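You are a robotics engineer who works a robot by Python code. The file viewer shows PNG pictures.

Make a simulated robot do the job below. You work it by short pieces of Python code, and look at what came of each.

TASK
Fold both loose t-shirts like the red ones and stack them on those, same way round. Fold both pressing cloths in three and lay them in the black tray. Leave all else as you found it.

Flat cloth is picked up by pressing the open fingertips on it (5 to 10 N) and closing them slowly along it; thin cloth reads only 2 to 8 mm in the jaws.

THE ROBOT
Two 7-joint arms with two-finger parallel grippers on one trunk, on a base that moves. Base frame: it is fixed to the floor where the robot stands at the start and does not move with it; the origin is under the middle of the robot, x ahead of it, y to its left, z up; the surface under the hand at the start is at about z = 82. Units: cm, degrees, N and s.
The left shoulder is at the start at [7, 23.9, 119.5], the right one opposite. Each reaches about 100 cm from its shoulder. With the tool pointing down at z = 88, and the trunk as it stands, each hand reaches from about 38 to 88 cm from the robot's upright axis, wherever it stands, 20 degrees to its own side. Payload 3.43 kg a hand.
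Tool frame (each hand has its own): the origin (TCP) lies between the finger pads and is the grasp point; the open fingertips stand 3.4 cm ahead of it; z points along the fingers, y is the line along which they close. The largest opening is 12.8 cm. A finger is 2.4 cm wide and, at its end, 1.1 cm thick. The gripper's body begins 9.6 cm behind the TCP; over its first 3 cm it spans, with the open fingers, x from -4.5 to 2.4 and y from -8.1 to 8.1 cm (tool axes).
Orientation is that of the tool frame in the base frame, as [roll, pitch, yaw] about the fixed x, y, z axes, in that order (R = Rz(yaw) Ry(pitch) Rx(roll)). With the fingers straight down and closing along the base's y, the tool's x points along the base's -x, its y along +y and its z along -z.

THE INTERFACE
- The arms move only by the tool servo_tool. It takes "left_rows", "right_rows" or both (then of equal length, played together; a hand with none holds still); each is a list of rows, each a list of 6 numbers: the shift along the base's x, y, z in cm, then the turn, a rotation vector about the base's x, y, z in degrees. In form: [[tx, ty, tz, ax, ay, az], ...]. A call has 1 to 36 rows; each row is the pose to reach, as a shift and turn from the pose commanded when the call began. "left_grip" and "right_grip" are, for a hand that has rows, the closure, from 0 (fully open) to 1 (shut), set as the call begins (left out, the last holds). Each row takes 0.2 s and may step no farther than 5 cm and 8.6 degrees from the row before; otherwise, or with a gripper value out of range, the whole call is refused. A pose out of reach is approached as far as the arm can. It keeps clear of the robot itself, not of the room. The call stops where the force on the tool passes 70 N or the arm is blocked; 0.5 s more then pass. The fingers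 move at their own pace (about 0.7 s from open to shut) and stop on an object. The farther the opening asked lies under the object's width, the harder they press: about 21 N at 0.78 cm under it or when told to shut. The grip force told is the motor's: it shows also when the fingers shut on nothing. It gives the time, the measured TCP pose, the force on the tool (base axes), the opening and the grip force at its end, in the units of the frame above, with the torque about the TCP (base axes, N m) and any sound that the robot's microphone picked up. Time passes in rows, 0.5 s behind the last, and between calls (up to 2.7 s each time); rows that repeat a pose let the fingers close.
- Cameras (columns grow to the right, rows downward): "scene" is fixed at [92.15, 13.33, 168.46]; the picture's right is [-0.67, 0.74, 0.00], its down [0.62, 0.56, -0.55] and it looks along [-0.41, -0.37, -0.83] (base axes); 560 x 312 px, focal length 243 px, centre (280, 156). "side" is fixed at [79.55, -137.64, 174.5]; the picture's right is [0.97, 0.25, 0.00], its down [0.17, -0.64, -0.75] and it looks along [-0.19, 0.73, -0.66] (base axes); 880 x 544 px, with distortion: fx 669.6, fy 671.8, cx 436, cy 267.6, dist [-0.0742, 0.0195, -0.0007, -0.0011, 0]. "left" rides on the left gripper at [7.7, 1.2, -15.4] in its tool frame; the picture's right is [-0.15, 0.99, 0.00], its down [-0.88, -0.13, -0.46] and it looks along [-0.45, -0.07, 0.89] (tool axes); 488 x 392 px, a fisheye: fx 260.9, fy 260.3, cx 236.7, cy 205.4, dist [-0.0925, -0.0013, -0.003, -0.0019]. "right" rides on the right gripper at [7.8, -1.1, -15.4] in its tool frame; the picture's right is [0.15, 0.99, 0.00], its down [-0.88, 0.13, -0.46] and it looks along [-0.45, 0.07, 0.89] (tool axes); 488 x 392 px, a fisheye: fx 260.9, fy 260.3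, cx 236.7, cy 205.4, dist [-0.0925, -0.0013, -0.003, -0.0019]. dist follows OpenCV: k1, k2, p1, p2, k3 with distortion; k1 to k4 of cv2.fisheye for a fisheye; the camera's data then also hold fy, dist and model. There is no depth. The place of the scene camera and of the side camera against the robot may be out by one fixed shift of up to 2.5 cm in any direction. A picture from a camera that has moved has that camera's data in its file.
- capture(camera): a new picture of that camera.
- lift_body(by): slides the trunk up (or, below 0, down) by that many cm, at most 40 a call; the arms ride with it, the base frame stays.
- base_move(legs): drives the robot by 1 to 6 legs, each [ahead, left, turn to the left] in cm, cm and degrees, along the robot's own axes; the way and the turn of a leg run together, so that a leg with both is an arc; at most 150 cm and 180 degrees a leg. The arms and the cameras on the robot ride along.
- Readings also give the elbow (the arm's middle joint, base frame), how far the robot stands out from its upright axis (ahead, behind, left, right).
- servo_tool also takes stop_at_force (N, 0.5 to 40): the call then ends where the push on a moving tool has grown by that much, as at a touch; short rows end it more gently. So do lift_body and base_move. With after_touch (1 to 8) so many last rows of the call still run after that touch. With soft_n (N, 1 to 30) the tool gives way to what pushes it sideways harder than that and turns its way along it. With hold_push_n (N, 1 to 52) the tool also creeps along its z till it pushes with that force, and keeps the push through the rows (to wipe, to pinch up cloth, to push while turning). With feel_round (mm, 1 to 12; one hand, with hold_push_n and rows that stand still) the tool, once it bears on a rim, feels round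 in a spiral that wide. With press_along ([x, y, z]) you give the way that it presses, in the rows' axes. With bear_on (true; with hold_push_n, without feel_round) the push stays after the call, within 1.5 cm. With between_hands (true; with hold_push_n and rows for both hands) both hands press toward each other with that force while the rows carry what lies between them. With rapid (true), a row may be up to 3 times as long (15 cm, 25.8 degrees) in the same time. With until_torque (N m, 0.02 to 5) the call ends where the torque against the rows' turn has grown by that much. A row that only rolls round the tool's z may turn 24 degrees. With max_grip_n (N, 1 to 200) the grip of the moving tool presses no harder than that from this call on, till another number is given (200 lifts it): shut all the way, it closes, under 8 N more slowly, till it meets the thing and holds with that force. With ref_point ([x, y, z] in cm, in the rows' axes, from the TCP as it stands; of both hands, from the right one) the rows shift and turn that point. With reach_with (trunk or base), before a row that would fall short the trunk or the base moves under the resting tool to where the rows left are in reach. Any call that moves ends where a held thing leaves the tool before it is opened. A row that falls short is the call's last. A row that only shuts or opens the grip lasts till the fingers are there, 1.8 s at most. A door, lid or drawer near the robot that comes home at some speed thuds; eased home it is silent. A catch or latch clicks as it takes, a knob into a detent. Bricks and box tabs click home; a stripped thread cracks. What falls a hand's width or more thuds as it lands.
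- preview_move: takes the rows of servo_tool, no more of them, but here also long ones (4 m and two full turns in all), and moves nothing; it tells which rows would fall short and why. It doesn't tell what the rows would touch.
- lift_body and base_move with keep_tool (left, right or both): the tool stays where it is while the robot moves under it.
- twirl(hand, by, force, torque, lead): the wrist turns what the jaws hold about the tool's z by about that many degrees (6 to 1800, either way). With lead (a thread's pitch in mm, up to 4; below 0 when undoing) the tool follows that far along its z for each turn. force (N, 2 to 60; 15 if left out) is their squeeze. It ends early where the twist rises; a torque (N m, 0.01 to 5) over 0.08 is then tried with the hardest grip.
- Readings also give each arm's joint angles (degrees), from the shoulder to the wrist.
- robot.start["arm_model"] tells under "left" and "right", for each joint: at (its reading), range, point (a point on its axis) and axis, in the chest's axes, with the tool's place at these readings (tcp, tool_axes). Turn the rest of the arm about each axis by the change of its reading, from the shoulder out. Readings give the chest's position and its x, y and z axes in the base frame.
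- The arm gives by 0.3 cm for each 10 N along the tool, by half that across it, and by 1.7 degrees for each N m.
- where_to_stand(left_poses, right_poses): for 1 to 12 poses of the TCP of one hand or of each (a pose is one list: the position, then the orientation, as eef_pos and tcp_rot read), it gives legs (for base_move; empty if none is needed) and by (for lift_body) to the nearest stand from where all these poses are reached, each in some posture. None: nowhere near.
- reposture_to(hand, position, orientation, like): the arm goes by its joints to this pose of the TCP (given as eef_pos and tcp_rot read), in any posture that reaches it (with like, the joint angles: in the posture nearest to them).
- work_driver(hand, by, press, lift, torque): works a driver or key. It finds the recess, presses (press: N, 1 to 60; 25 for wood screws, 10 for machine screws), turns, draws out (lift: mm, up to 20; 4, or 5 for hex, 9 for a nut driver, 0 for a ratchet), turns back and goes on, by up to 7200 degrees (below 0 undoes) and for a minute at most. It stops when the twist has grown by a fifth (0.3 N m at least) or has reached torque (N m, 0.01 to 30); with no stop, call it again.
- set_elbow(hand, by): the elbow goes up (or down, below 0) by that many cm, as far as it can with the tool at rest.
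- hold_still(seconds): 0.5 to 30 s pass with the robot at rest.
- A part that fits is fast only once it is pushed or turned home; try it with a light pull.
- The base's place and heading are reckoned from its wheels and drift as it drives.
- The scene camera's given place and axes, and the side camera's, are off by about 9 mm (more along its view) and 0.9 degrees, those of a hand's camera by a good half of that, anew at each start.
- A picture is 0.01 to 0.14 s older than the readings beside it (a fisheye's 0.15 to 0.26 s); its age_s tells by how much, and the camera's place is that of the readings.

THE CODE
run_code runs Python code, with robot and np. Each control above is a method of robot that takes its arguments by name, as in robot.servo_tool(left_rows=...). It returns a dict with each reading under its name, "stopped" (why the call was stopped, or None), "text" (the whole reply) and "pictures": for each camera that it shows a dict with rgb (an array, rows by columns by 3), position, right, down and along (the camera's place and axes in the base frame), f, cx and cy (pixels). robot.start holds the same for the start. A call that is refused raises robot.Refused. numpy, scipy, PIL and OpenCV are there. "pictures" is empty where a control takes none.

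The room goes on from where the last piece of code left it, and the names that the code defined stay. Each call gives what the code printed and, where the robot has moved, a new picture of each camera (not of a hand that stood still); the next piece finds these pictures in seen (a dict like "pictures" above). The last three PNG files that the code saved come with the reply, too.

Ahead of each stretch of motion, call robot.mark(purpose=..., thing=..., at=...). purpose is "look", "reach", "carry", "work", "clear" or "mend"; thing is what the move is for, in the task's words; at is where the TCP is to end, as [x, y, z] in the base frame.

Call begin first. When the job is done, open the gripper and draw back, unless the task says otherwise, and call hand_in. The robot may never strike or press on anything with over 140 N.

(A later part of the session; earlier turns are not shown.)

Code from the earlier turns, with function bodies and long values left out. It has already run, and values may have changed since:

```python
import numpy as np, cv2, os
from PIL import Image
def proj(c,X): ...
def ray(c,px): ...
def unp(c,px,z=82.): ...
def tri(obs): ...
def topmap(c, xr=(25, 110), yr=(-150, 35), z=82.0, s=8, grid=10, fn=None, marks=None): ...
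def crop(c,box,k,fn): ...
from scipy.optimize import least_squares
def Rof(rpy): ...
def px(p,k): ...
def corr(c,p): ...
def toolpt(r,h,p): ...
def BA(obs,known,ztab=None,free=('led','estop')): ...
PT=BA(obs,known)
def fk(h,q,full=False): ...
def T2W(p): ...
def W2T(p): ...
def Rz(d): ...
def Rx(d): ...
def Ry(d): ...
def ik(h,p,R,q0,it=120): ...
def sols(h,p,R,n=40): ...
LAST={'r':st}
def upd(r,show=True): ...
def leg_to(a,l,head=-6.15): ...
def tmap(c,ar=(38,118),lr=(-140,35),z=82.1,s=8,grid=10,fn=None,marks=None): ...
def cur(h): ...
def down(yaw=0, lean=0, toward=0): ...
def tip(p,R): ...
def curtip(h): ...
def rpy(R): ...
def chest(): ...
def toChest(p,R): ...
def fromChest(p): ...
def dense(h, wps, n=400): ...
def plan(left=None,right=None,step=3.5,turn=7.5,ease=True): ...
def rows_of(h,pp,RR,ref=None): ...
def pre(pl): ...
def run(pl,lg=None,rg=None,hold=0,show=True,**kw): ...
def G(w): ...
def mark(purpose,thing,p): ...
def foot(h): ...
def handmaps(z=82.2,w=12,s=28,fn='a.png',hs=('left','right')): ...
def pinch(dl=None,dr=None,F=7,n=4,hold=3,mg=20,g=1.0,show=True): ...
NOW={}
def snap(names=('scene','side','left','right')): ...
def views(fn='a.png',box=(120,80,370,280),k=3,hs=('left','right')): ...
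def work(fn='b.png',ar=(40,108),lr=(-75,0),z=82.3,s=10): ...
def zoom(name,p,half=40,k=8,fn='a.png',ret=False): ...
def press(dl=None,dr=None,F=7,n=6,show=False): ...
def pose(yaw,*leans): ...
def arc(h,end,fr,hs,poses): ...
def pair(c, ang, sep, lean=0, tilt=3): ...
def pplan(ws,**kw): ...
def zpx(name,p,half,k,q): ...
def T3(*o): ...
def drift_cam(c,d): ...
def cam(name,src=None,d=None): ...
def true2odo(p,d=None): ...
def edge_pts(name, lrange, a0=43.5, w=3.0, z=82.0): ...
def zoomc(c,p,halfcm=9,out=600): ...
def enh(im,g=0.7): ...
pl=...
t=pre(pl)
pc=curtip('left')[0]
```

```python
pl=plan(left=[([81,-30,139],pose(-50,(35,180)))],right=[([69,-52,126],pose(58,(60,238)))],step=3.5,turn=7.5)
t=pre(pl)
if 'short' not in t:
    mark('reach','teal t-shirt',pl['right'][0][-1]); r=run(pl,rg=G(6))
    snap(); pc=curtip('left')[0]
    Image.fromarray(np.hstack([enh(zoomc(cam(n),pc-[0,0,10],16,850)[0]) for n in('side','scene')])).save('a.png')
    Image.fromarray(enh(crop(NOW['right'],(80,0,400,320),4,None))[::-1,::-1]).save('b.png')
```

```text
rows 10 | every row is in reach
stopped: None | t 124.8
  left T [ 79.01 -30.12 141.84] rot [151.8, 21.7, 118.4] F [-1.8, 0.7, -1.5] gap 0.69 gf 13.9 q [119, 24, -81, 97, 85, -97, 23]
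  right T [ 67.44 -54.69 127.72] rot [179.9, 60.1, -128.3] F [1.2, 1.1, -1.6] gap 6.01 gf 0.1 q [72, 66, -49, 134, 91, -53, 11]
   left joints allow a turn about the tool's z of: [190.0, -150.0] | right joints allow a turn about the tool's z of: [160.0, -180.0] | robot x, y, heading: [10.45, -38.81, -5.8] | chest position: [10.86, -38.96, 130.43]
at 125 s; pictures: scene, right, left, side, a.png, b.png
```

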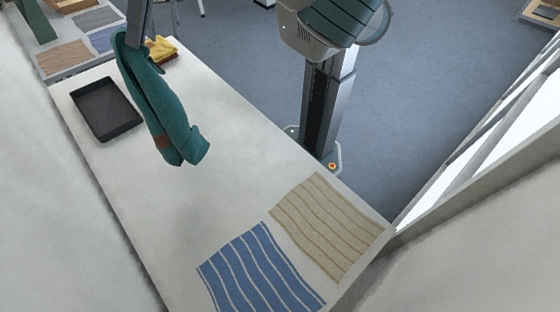

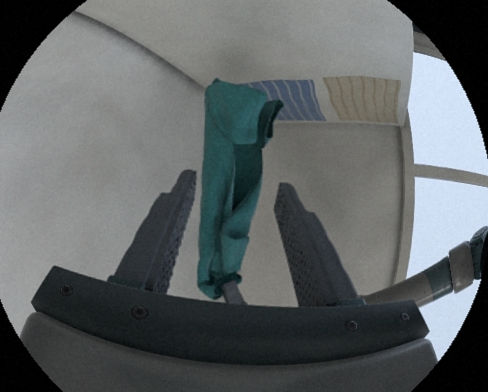

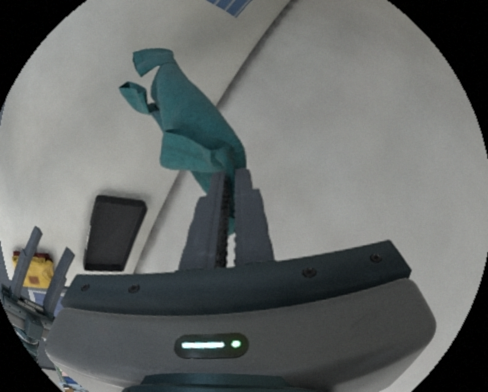

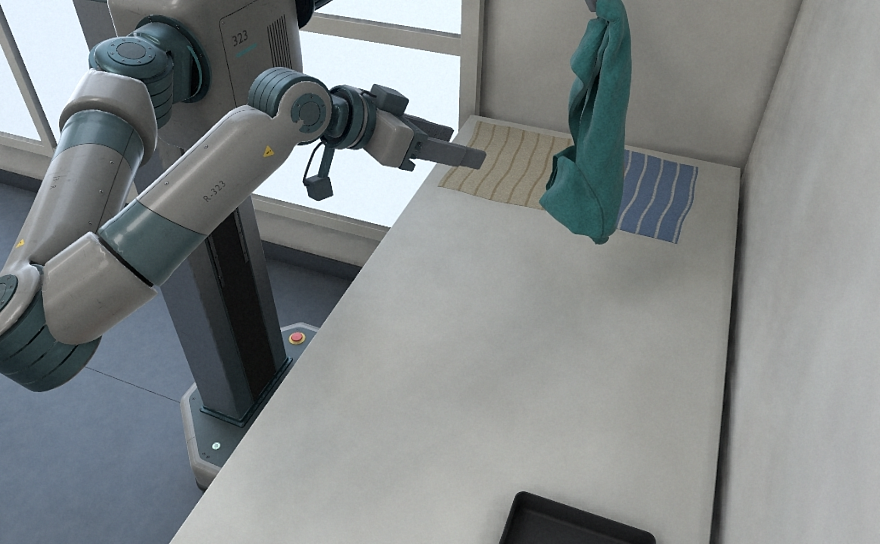

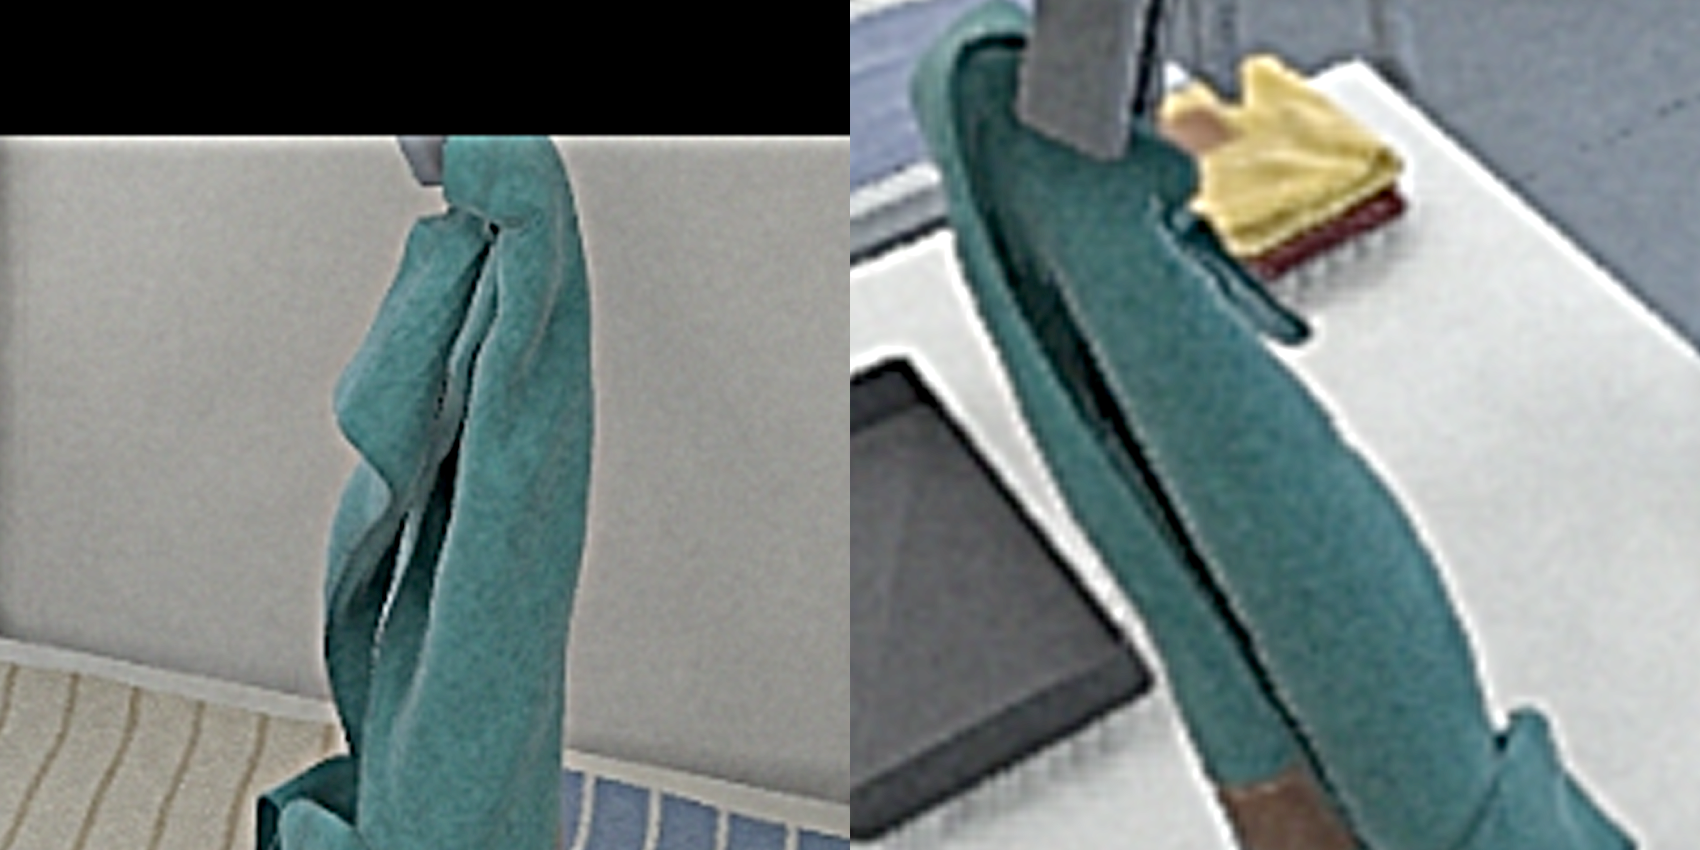

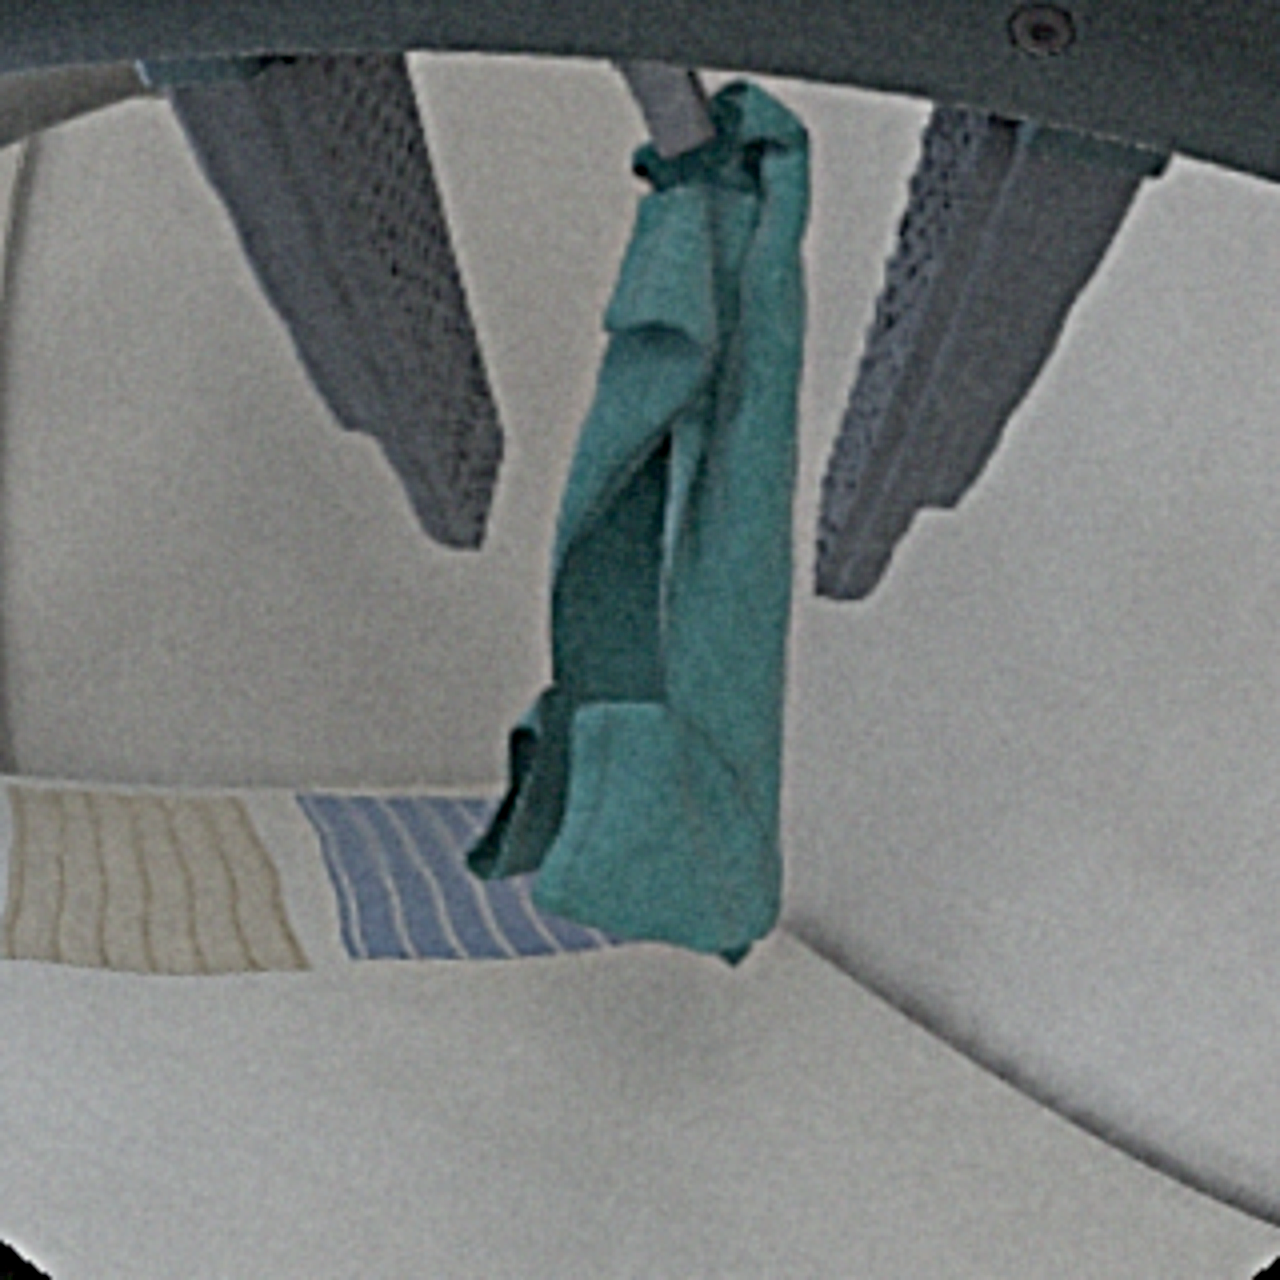

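```python
def zpt(name,p,half,out,q):
    M=zoomc(cam(name),p,half,out)[1]; return M@np.array([q[0],q[1],1.])
sd=lambda q:zpt('side',pc-[0,0,10],16,850,q); sc=lambda q:zpt('scene',pc-[0,0,10],16,850,q)
rt=lambda q:np.array([80+(1280-q[0])/4-.5,(1280-q[1])/4-.5])
print(pc)
print('corner',T3(('side',sd((335,407))),('right',rt((606,327)))),T3(('side',sd((335,407))),('scene',sc((455,337)))),T3(('right',rt((606,327))),('left',(162,166))),T3(('right',rt((606,327))),('scene',sc((455,337)))))
print('hem top',T3(('side',sd((416,222))),('right',rt((641,200)))))
print('seam bend',T3(('side',sd((387,492))),('right',rt((715,350)))),T3(('right',rt((715,350))),('left',(165,130))))
print('seam low',T3(('side',sd((326,640))),('right',rt((553,600)))))
print('finger',unp(cam('side'),(486,155),126),curtip('right'))
for y in(-3.55,3.55): print(proj(cam('side'),toolpt(LAST['r'],'right',[0,y,3.4])))
print(proj(cam('side'),toolpt(LAST['r'],'left',[0,-.9,3.4])),proj(cam('scene'),toolpt(LAST['r'],'left',[0,.9,3.4])),proj(cam('right'),toolpt(LAST['r'],'left',[0,-.9,3.4])),rt((690,155)),sc((225,145)),sd((432,185)))
Image.fromarray(np.hstack([enh(crop(NOW['left'],(130,100,270,220),6,None)),enh(crop(NOW['right'],(170,190,290,310),6,None))[::-1,::-1]])).save('a.png')
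crop(NOW['side'],(400,90,520,190),8,'b.png');
```

```text
[ 80.96303012 -30.12004311 139.05591767]
corner (array([ 77.6, -31.4, 130.2]), array([0.56, 0.56])) (array([ 78.2, -32.2, 130. ]), array([0.21, 0.21])) (array([ 77.5, -33.2, 131.3]), array([1.28, 1.28])) (array([ 78.3, -30.3, 130.9]), array([0.6, 0.6]))
hem top (array([ 79.2, -29.3, 136.2]), array([0.35, 0.35]))
seam bend (array([ 80.4, -35.5, 129.6]), array([0.72, 0.72])) (array([ 80. , -32. , 129.3]), array([1.88, 1.88]))
seam low (array([ 78.1, -27.3, 118.5]), array([0.07, 0.07]))
finger [ 66.08749762 -62.00406205 126.        ] (array([ 69.00057932, -52.19145484, 126.02514427]), array([[-0.26526408, -0.84746171,  0.45982998],
       [-0.42204857,  0.53085581,  0.73489259],
       [-0.86689675,  0.00087002, -0.49848698]]))
[484.69363474 152.45018892]
[451.56890231 129.96659258]
[596.78083355   5.38689484] [136.73743026  46.57935598] [226.59084977 281.15508786] [227.   280.75] [132.20866963  46.65248301] [593.06982577  11.31090106]
at 125 s; pictures: a.png, b.png
```

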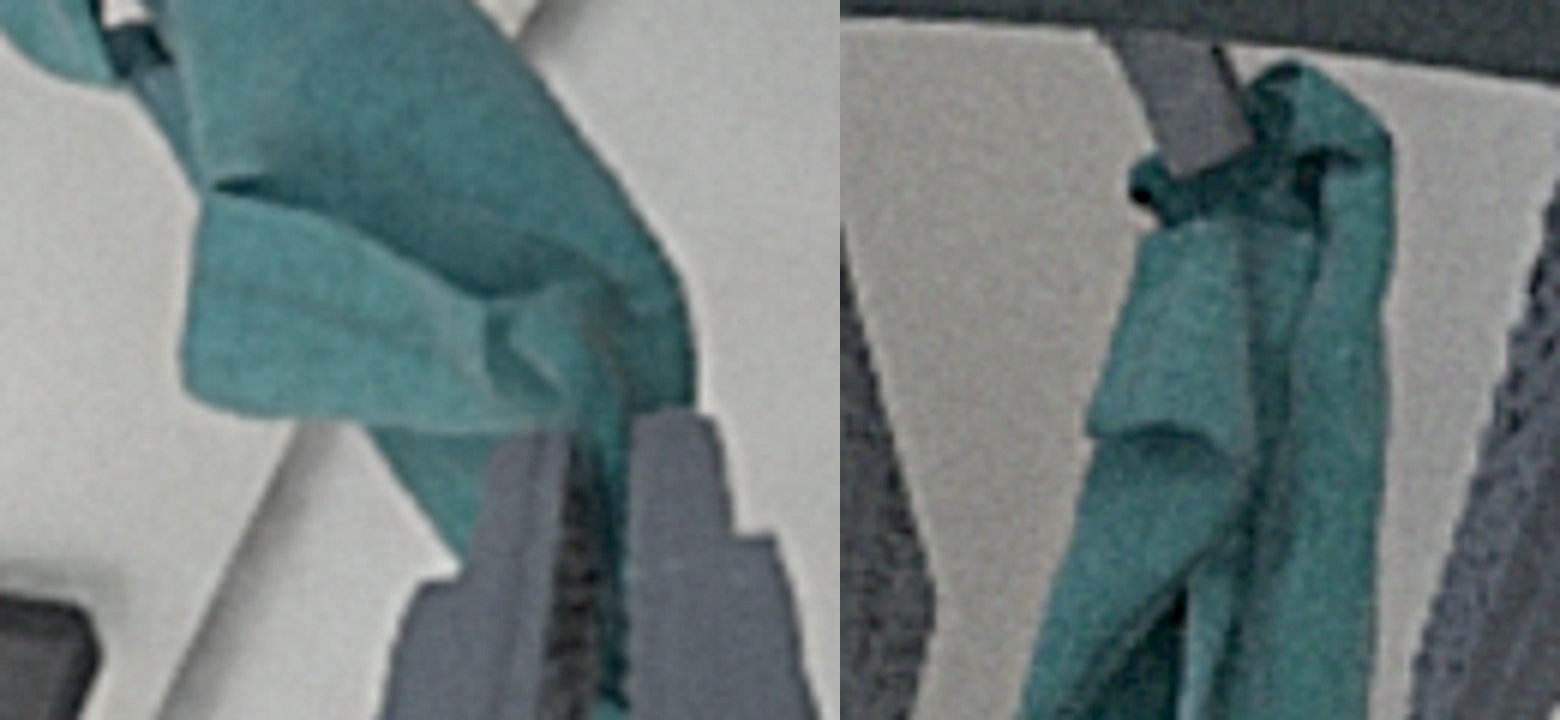

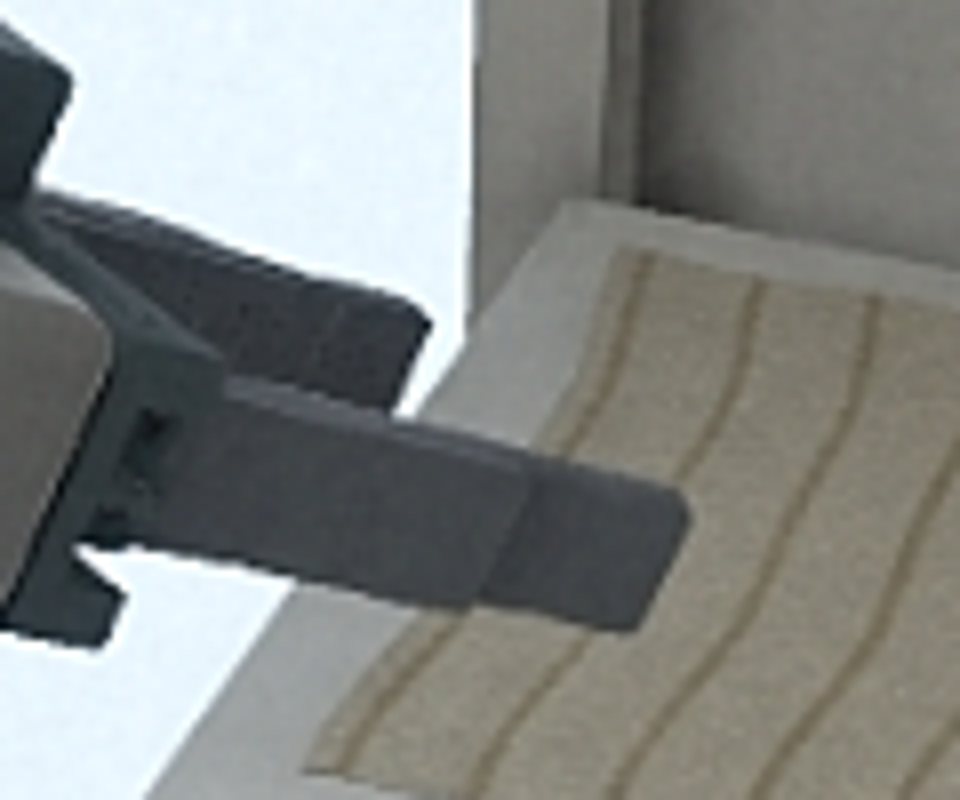

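```python
Pp=rt((606,327)); Qp=rt((715,350)); Ap=(164,132); Bp=(161,164)
for n1,p1 in(('P',Pp),('Q',Qp)):
    for n2,p2 in(('A',Ap),('B',Bp)): print(n1,n2,T3(('right',p1),('left',p2)))
def epi(dst,p,half,out,src,pts,rng_=(15,60)):
    im,M=zoomc(cam(dst),p,half,out); im=enh(im).copy(); Mi=cv2.invertAffineTransform(M)
    for q,col in zip(pts,((255,0,0),(255,255,0),(255,0,255))):
        c=cam(src); w=ray(c,q); X=c['position']+np.linspace(*rng_,200)[:,None]*w; u=proj(cam(dst),X); u=(Mi@np.c_[u,np.ones(len(u))].T).T
        for k in u[::2]:
            if np.abs(k).max()<5e3: cv2.circle(im,(int(k[0]),int(k[1])),1,col,-1)
    return im
p=[78.5,-30,131]
Image.fromarray(np.hstack([epi('right',p,9,620,'left',[Ap,Bp],(15,40))[::-1,::-1],epi('side',p,9,620,'left',[Ap,Bp],(15,40)),epi('scene',p,9,620,'left',[Ap,Bp],(15,40))])).save('a.png')
Image.fromarray(np.hstack([epi('left',p,9,620,'right',[Pp,Qp],(30,60)),epi('side',p,9,620,'right',[Pp,Qp],(30,60)),epi('scene',p,9,620,'right',[Pp,Qp],(30,60))])).save('b.png')
print(W2T(cam('left')['position']),W2T(cam('right')['position']))
Image.fromarray(tmap(cam('right'),ar=(40,112),lr=(-20,40),z=82.1,s=10,grid=5,marks=[W2T(v) for v in PT.values()])).save('c.png')
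```

```text
P A (array([ 77.5, -30.6, 130.7]), array([0.01, 0.01]))
P B (array([ 77.4, -33.1, 131.2]), array([1.17, 1.17]))
Q A (array([ 80. , -32.3, 129.3]), array([1.82, 1.82]))
Q B (array([ 79.8, -34.8, 129.9]), array([0.44, 0.44]))
[ 66.82083637 -23.13848375 152.66782657] [ 59.7230575  -69.04039784 128.22858136]
at 125 s; pictures: a.png, b.png, c.png
```

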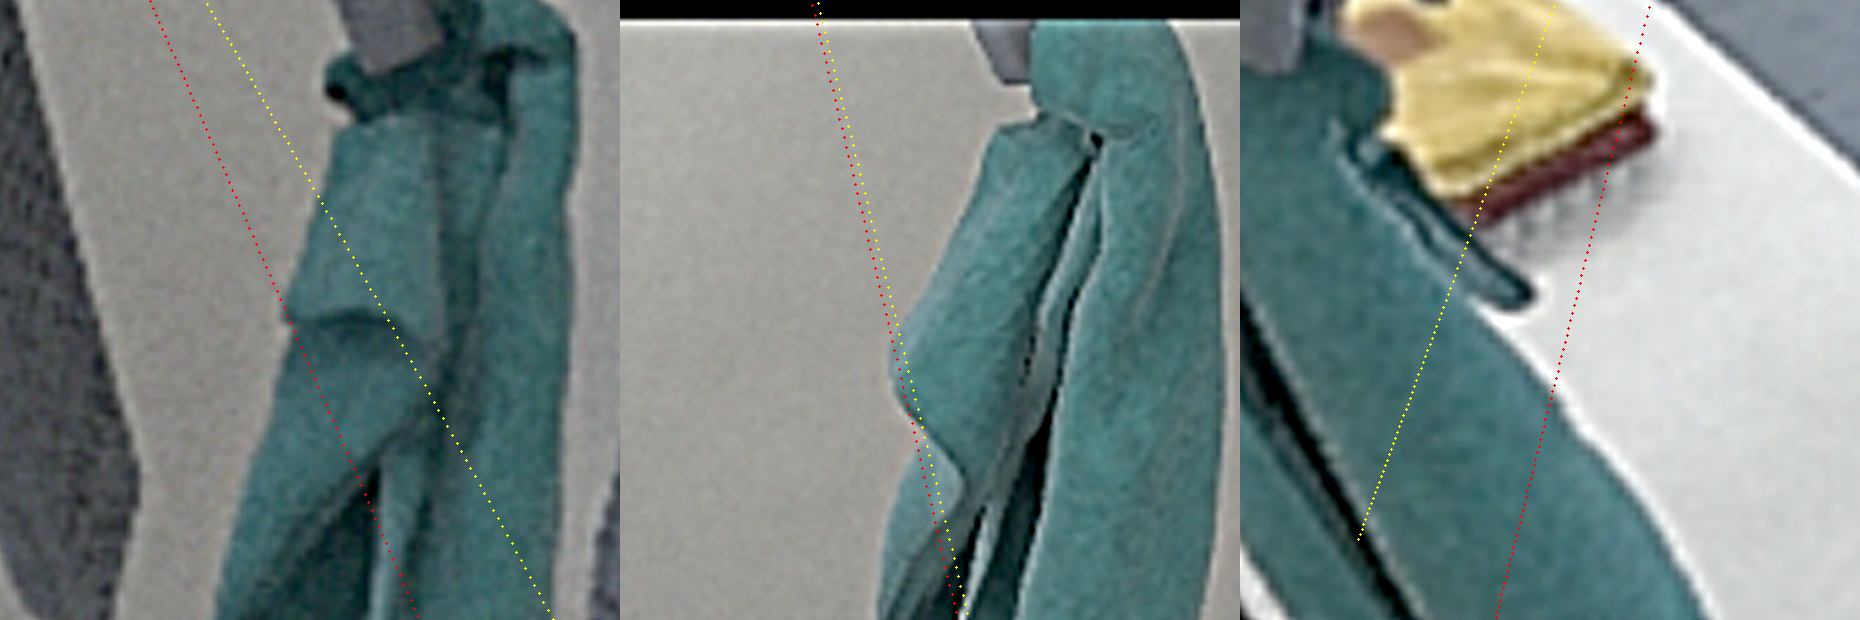

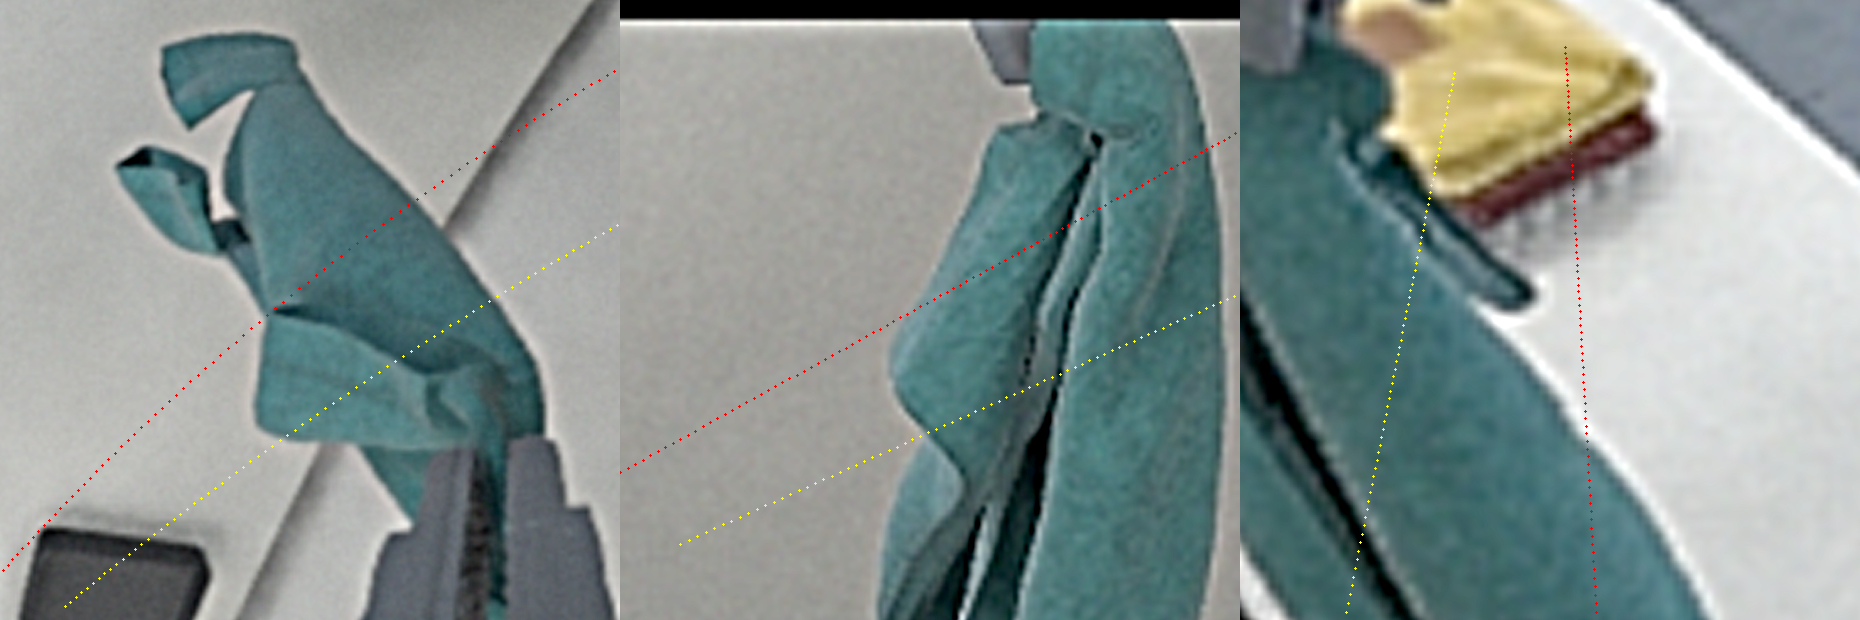

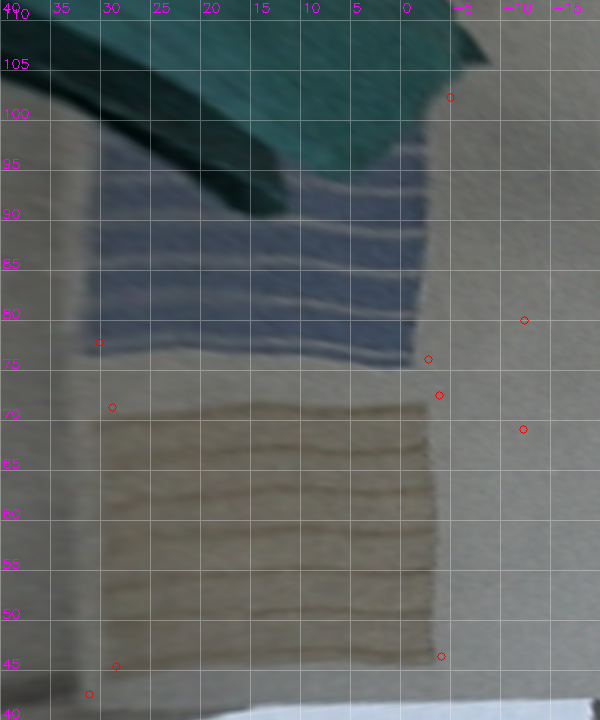

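```python
pl=plan(left=[([81,-30,138.5],pose(10,(24,160))),([81,-30,138],pose(70,(20,125)))],right=[([69,-46,130],pose(44,(63,224))),([71,-40,133],pose(30,(68,210)))],step=3.5,turn=7.5)
t=pre(pl)
if 'short' not in t:
    mark('reach','teal t-shirt',pl['right'][0][-1]); r=run(pl,rg=G(4),hold=3)
    snap(); pc=curtip('left')[0]; p=pc-[0,0,8]
    Image.fromarray(np.hstack([enh(zoomc(cam('right'),p,12,620)[0])[::-1,::-1],enh(zoomc(cam('side'),p,12,620)[0]),enh(zoomc(cam('left'),p,12,620)[0])])).save('a.png')
```

```text
rows 19 | every row is in reach
stopped: None | t 132.0
  left T [ 80.32 -29.08 141.2 ] rot [-163.3, -11.1, -117.9] F [-1.1, -0.2, -0.6] gap 0.65 gf 12.7 q [115, 25, -78, 78, 107, -96, 129]
  right T [ 68.23 -41.52 134.23] rot [179.6, 68.0, -156.3] F [0.6, 0.4, -2.0] gap 4.02 gf 0.1 q [89, 33, -59, 144, 48, -92, 71]
   left joints allow a turn about the tool's z of: [300.0, -40.0] | right joints allow a turn about the tool's z of: [120.0, -320.0] | robot x, y, heading: [10.45, -38.81, -5.8] | chest position: [10.93, -38.89, 130.33]
at 132 s; pictures: scene, right, left, side, a.png
```

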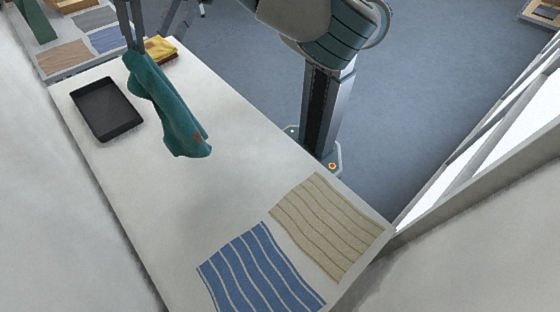

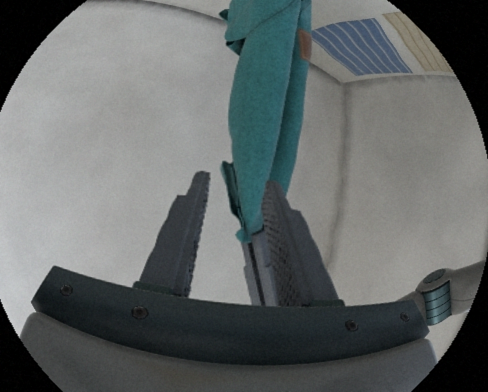

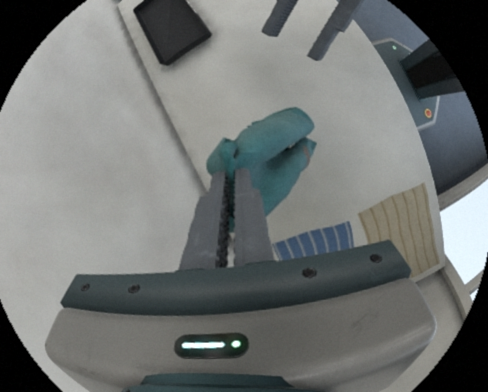

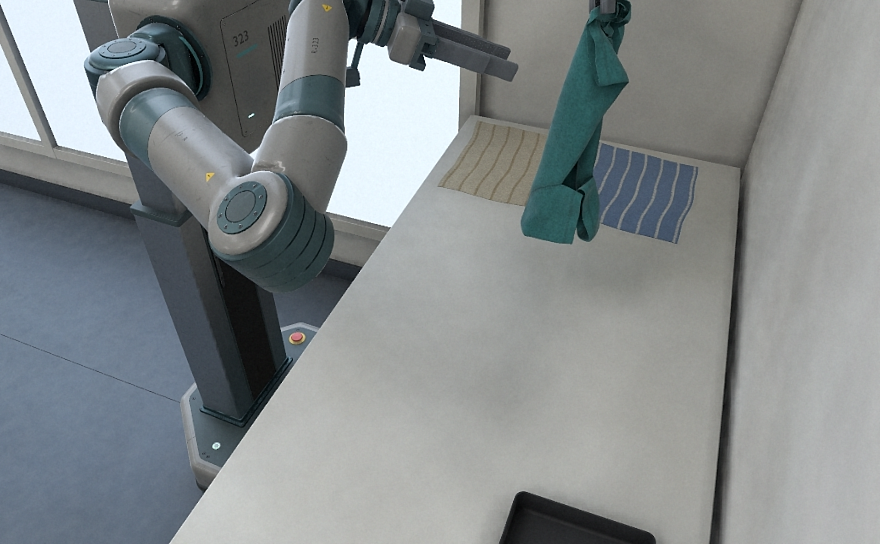

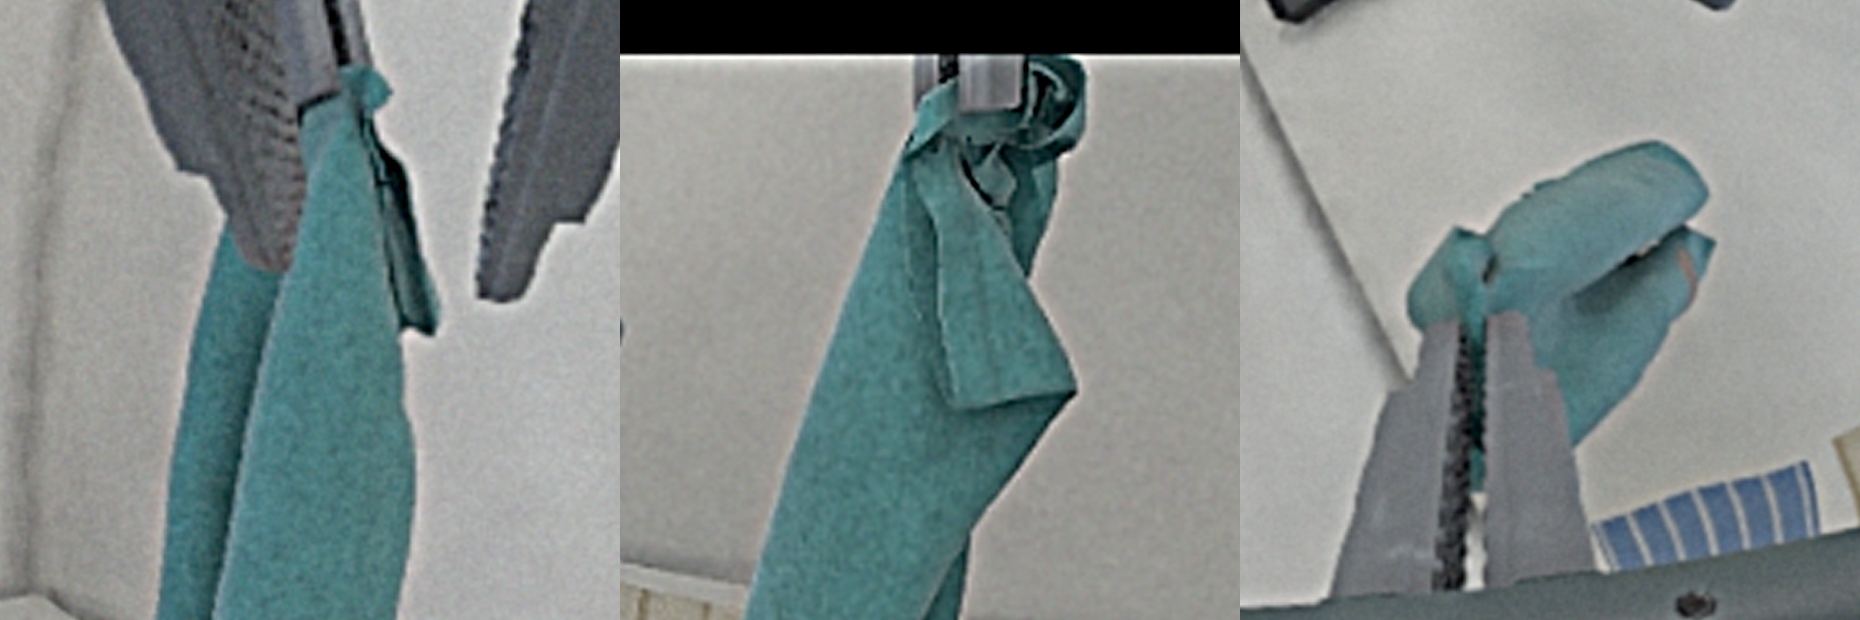

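```python
r_=LAST['r']
tips=[(toolpt(r_,'left',[1.2,-1.43,3.4]),zpt('side',p,12,620,(341,110))),(toolpt(r_,'left',[-1.2,-1.43,3.4]),zpt('side',p,12,620,(402,110))),
      (toolpt(r_,'right',[1.2,-3.1,3.4]),(511,82)),(toolpt(r_,'right',[-1.2,-3.1,3.4]),(518.5,66))]
for X,q in tips: print(proj(cam('side'),X).round(1),np.round(q,1))
s=least_squares(lambda d:np.r_[np.concatenate([proj(cam('side',d=np.array([d[0],d[1],0])),X)-q for X,q in tips])],[0,0]); print(s.x,s.fun.round(1))
DR=np.array([s.x[0],s.x[1],0.])
M_s=zoomc(cam('side',d=np.zeros(3)),p,12,620)[1]; sd=lambda q:M_s@np.array([q[0],q[1],1.])
rz=lambda q:zpt('right',p,12,620,(619-q[0],619-q[1]))
print('corner',T3(('side',sd((335,408))),('right',rz((433,335)))))
print('fold B',T3(('side',sd((455,393))),('right',rz((402,328)))))
print('hem up',T3(('side',sd((318,240))),('right',rz((407,178)))))
crop(NOW['side'],(470,0,660,130),6,'a.png'); Image.fromarray(enh(crop(NOW['right'],(195,130,285,250),9,None))[::-1,::-1]).save('b.png')
```

```text
[605.9   9.2] [600.2  13.1]
[614.2   8.1] [615.1  13.1]
[512.9  75.6] [511  82]
[520.6  60. ] [518.5  66. ]
[-0.11916577  1.88570208] [ 4.2  0.8 -2.3 -0.4 -1.1 -0.5 -0.8 -0.3]
corner (array([ 83.1, -34.5, 129.6]), array([0.11, 0.11]))
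fold B (array([ 86.7, -30.8, 129.3]), array([0.15, 0.15]))
hem up (array([ 81.4, -33.6, 135.2]), array([0.24, 0.24]))
at 132 s; pictures: a.png, b.png
```

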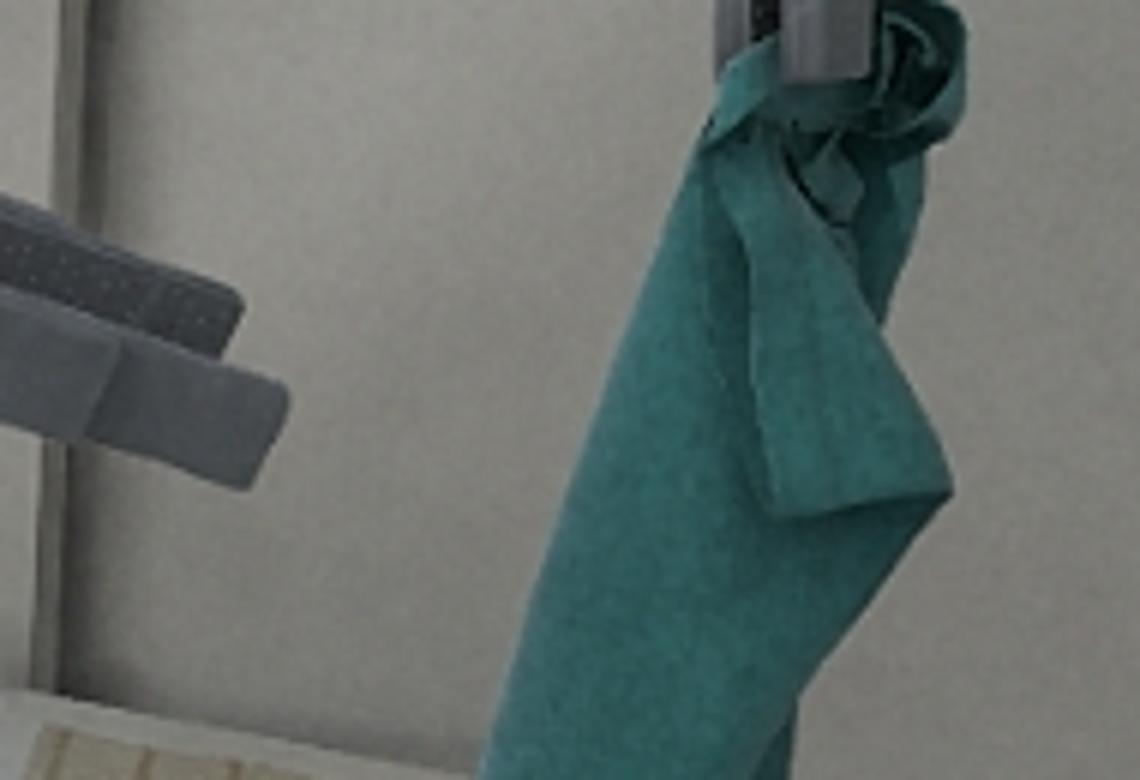

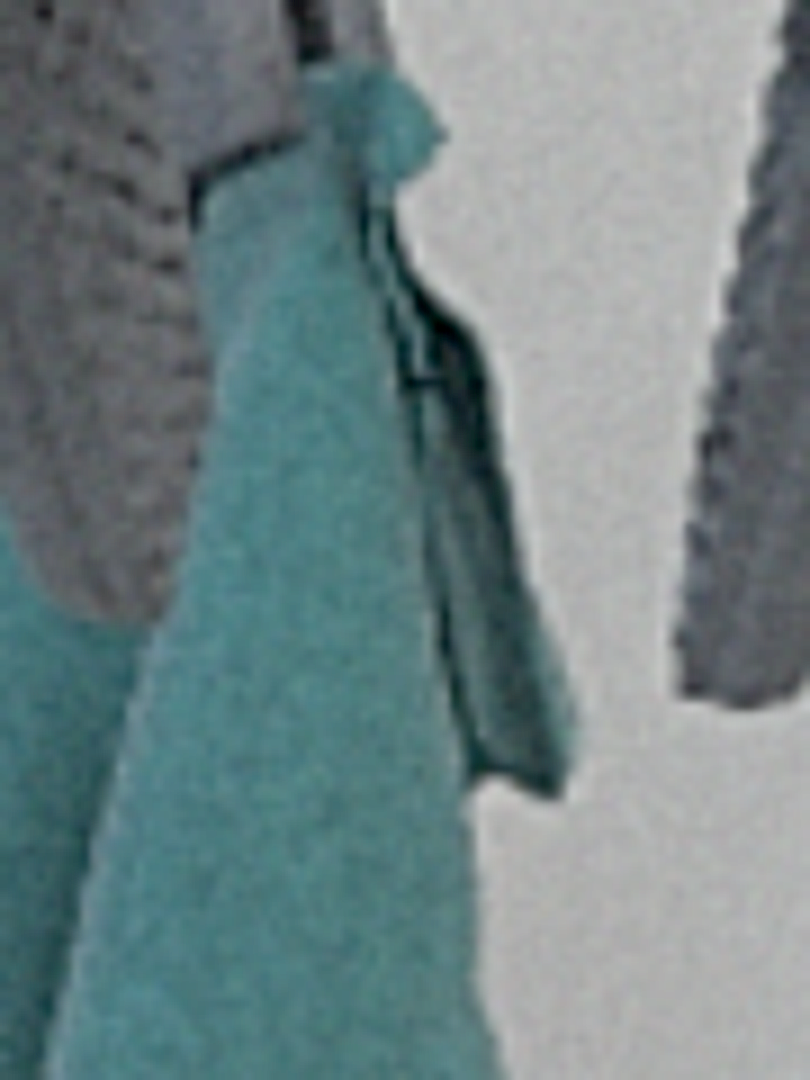

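```python
Rg=pose(42,(68,222)); zg=Rg[:,2]; ent=np.array([83.0,-34.7,131.4])
pl=plan(right=[(ent-7*zg,pose(38,(68,218))),(ent-2.5*zg,Rg)],step=2.5)
t=pre(pl)
if 'short' not in t:
    mark('reach','teal t-shirt',pl['right'][0][-1]); r=run(pl,rg=G(2.4))
    snap(); crop(NOW['side'],(520,0,660,130),7,'a.png')
    im=crop(NOW['right'],(185,120,295,250),8,None); im=enh(im).copy()
    p0,R0=curtip('right')
    for d,col in((2.5,(255,0,0)),(4.7,(255,255,0))):
        for y in(-2.3,-1.2,1.2,2.3):
            for x in(-1.2,1.2):
                u=proj(cam('right'),T2W(p0+R0@np.array([x,y,d]))); cv2.circle(im,(int((u[0]+.5-185)*8),int((u[1]+.5-120)*8)),5,col,2)
    Image.fromarray(im[::-1,::-1]).save('b.png')
```

```text
rows 6 | every row is in reach
stopped: None | t 134.4
  left T [ 80.31 -29.07 141.22] rot [-163.3, -11.1, -118.0] F [0.0, -0.4, -0.4] gap 0.65 gf 12.9 q [115, 25, -77, 78, 107, -96, 129]
  right T [ 78.9  -38.33 133.64] rot [-179.8, 67.9, -144.2] F [0.4, 0.5, -1.8] gap 2.42 gf 0.1 q [84, 34, -60, 123, 52, -66, 47]
   right joints allow a turn about the tool's z of: [180.0, -320.0] | robot x, y, heading: [10.45, -38.81, -5.8] | chest position: [10.96, -38.88, 130.37]
at 134 s; pictures: scene, right, side, a.png, b.png
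```

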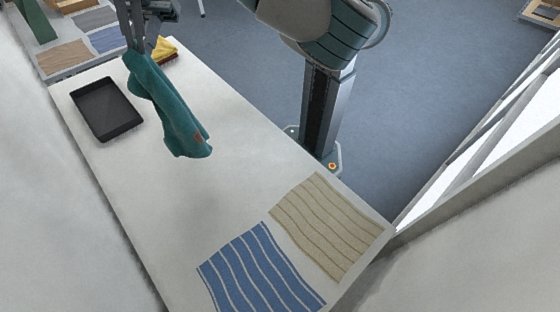

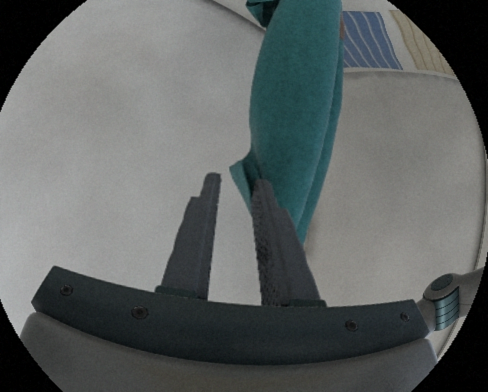

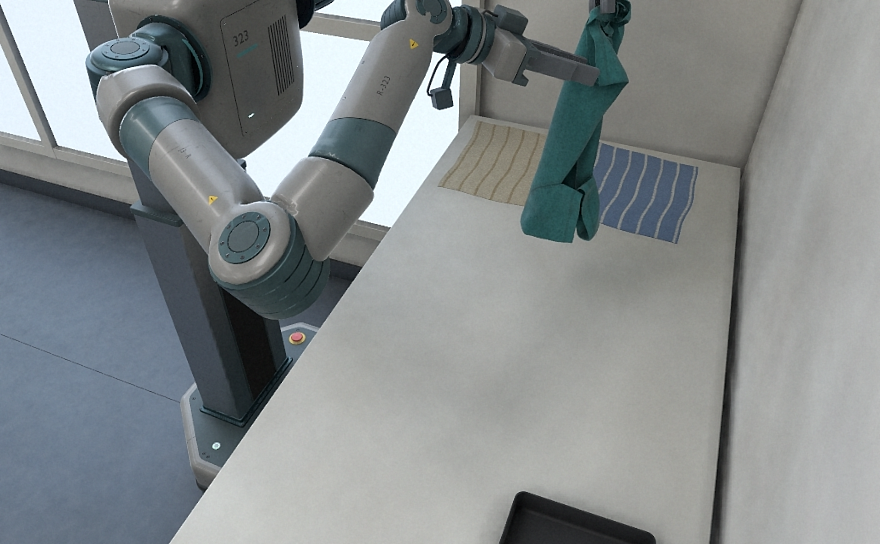

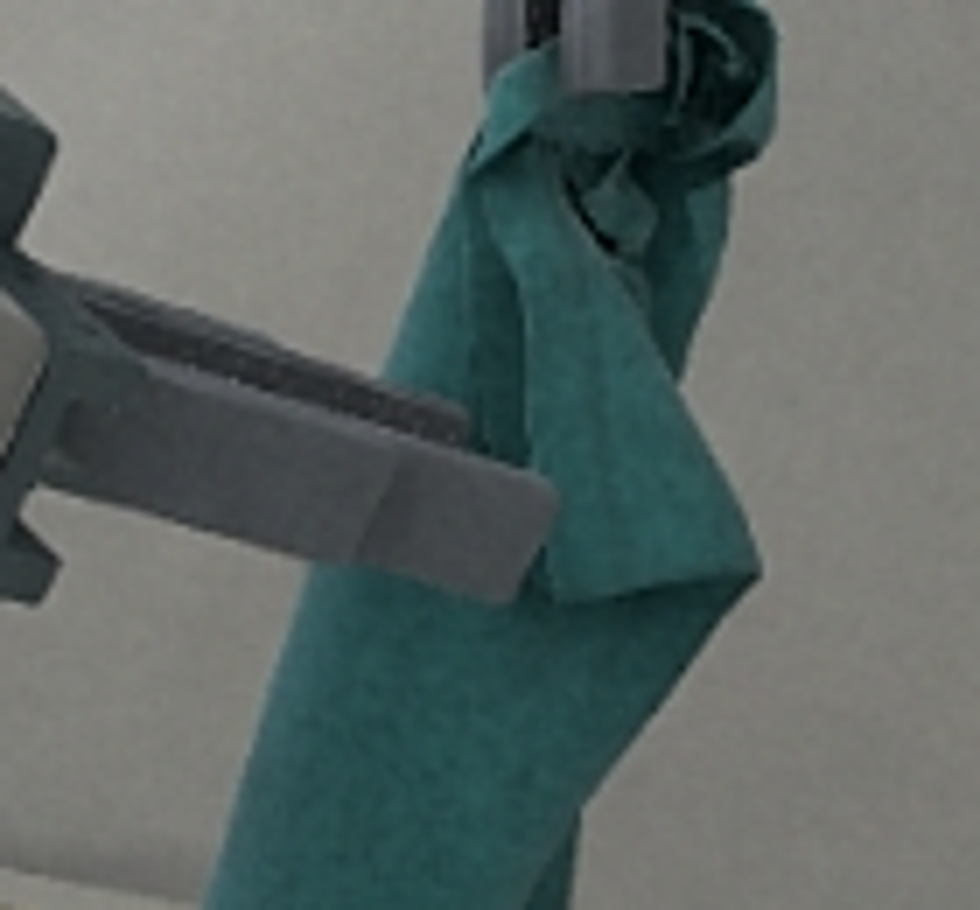

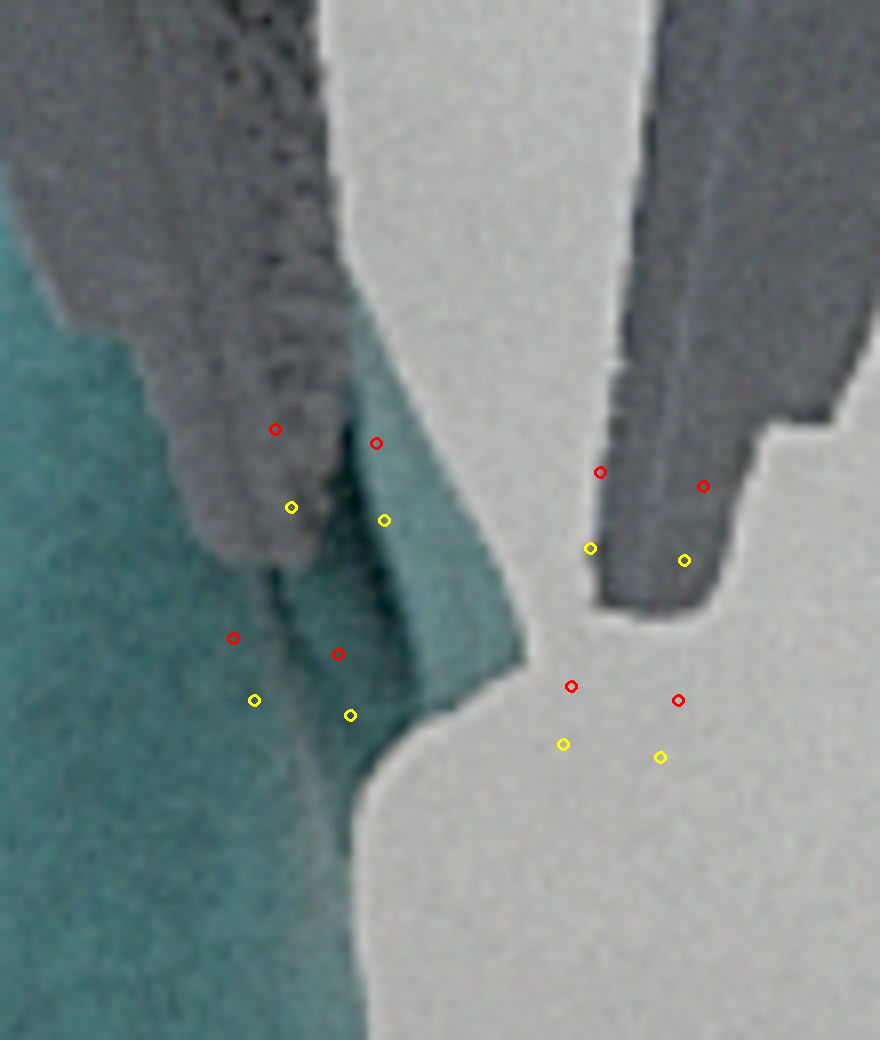

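```python
rb=lambda q:np.array([185+(880-q[0])/8-.5,120+(1040-q[1])/8-.5]); sb=lambda q:np.array([520+q[0]/7-.5,q[1]/7-.5])
for n1,q1 in(('leftend',(415,715)),('rightend',(528,665))):
    for n2,q2 in(('A',(555,603)),('B',(762,577))): print(n1,n2,T3(('right',rb(q1)),('side',sb(q2))))
print(proj(cam('side'),toolpt(LAST['r'],'right',[1.2,-2.3,3.4])),sb((512,606)),proj(cam('side'),toolpt(LAST['r'],'right',[-1.2,-2.3,3.4])),sb((562,492)))
cP=cam('right'); 
for X in([83.1,-34.5,129.6],[86.7,-30.8,129.3],[81.4,-33.6,135.2]):
    u=proj(cP,T2W(X)); print(X,880-(u[0]+.5-185)*8,1040-(u[1]+.5-120)*8)
acc=np.mean([robot.capture(camera='right')['pictures']['right']['rgb'].astype(float) for _ in range(6)],0)
c=dict(NOW['right']); c['rgb']=acc.astype(np.uint8); Image.fromarray(enh(crop(c,(205,125,285,215),12,None),.55)[::-1,::-1]).save('b.png')
Image.fromarray(enh(zoomc(cam('scene'),[83,-33,131],10,700)[0])).save('a.png')
```

```text
leftend A (array([ 83. , -34.3, 129.6]), array([0.18, 0.18]))
leftend B (array([ 86.7, -30.4, 129.1]), array([0.13, 0.13]))
rightend A (array([ 83.1, -35.7, 130.3]), array([0.22, 0.22]))
rightend B (array([ 86.8, -32.2, 130. ]), array([0.18, 0.18]))
[591.25189212  84.60858345] [592.64285714  86.07142857] [599.47543367  68.49221169] [599.78571429  69.78571429]
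[83.1, -34.5, 129.6] 444.1107792896569 731.1974395088605
[86.7, -30.8, 129.3] 440.56273619564945 710.9802471660894
[81.4, -33.6, 135.2] 340.657558172785 176.29913767833204
at 135 s; pictures: b.png, a.png
```

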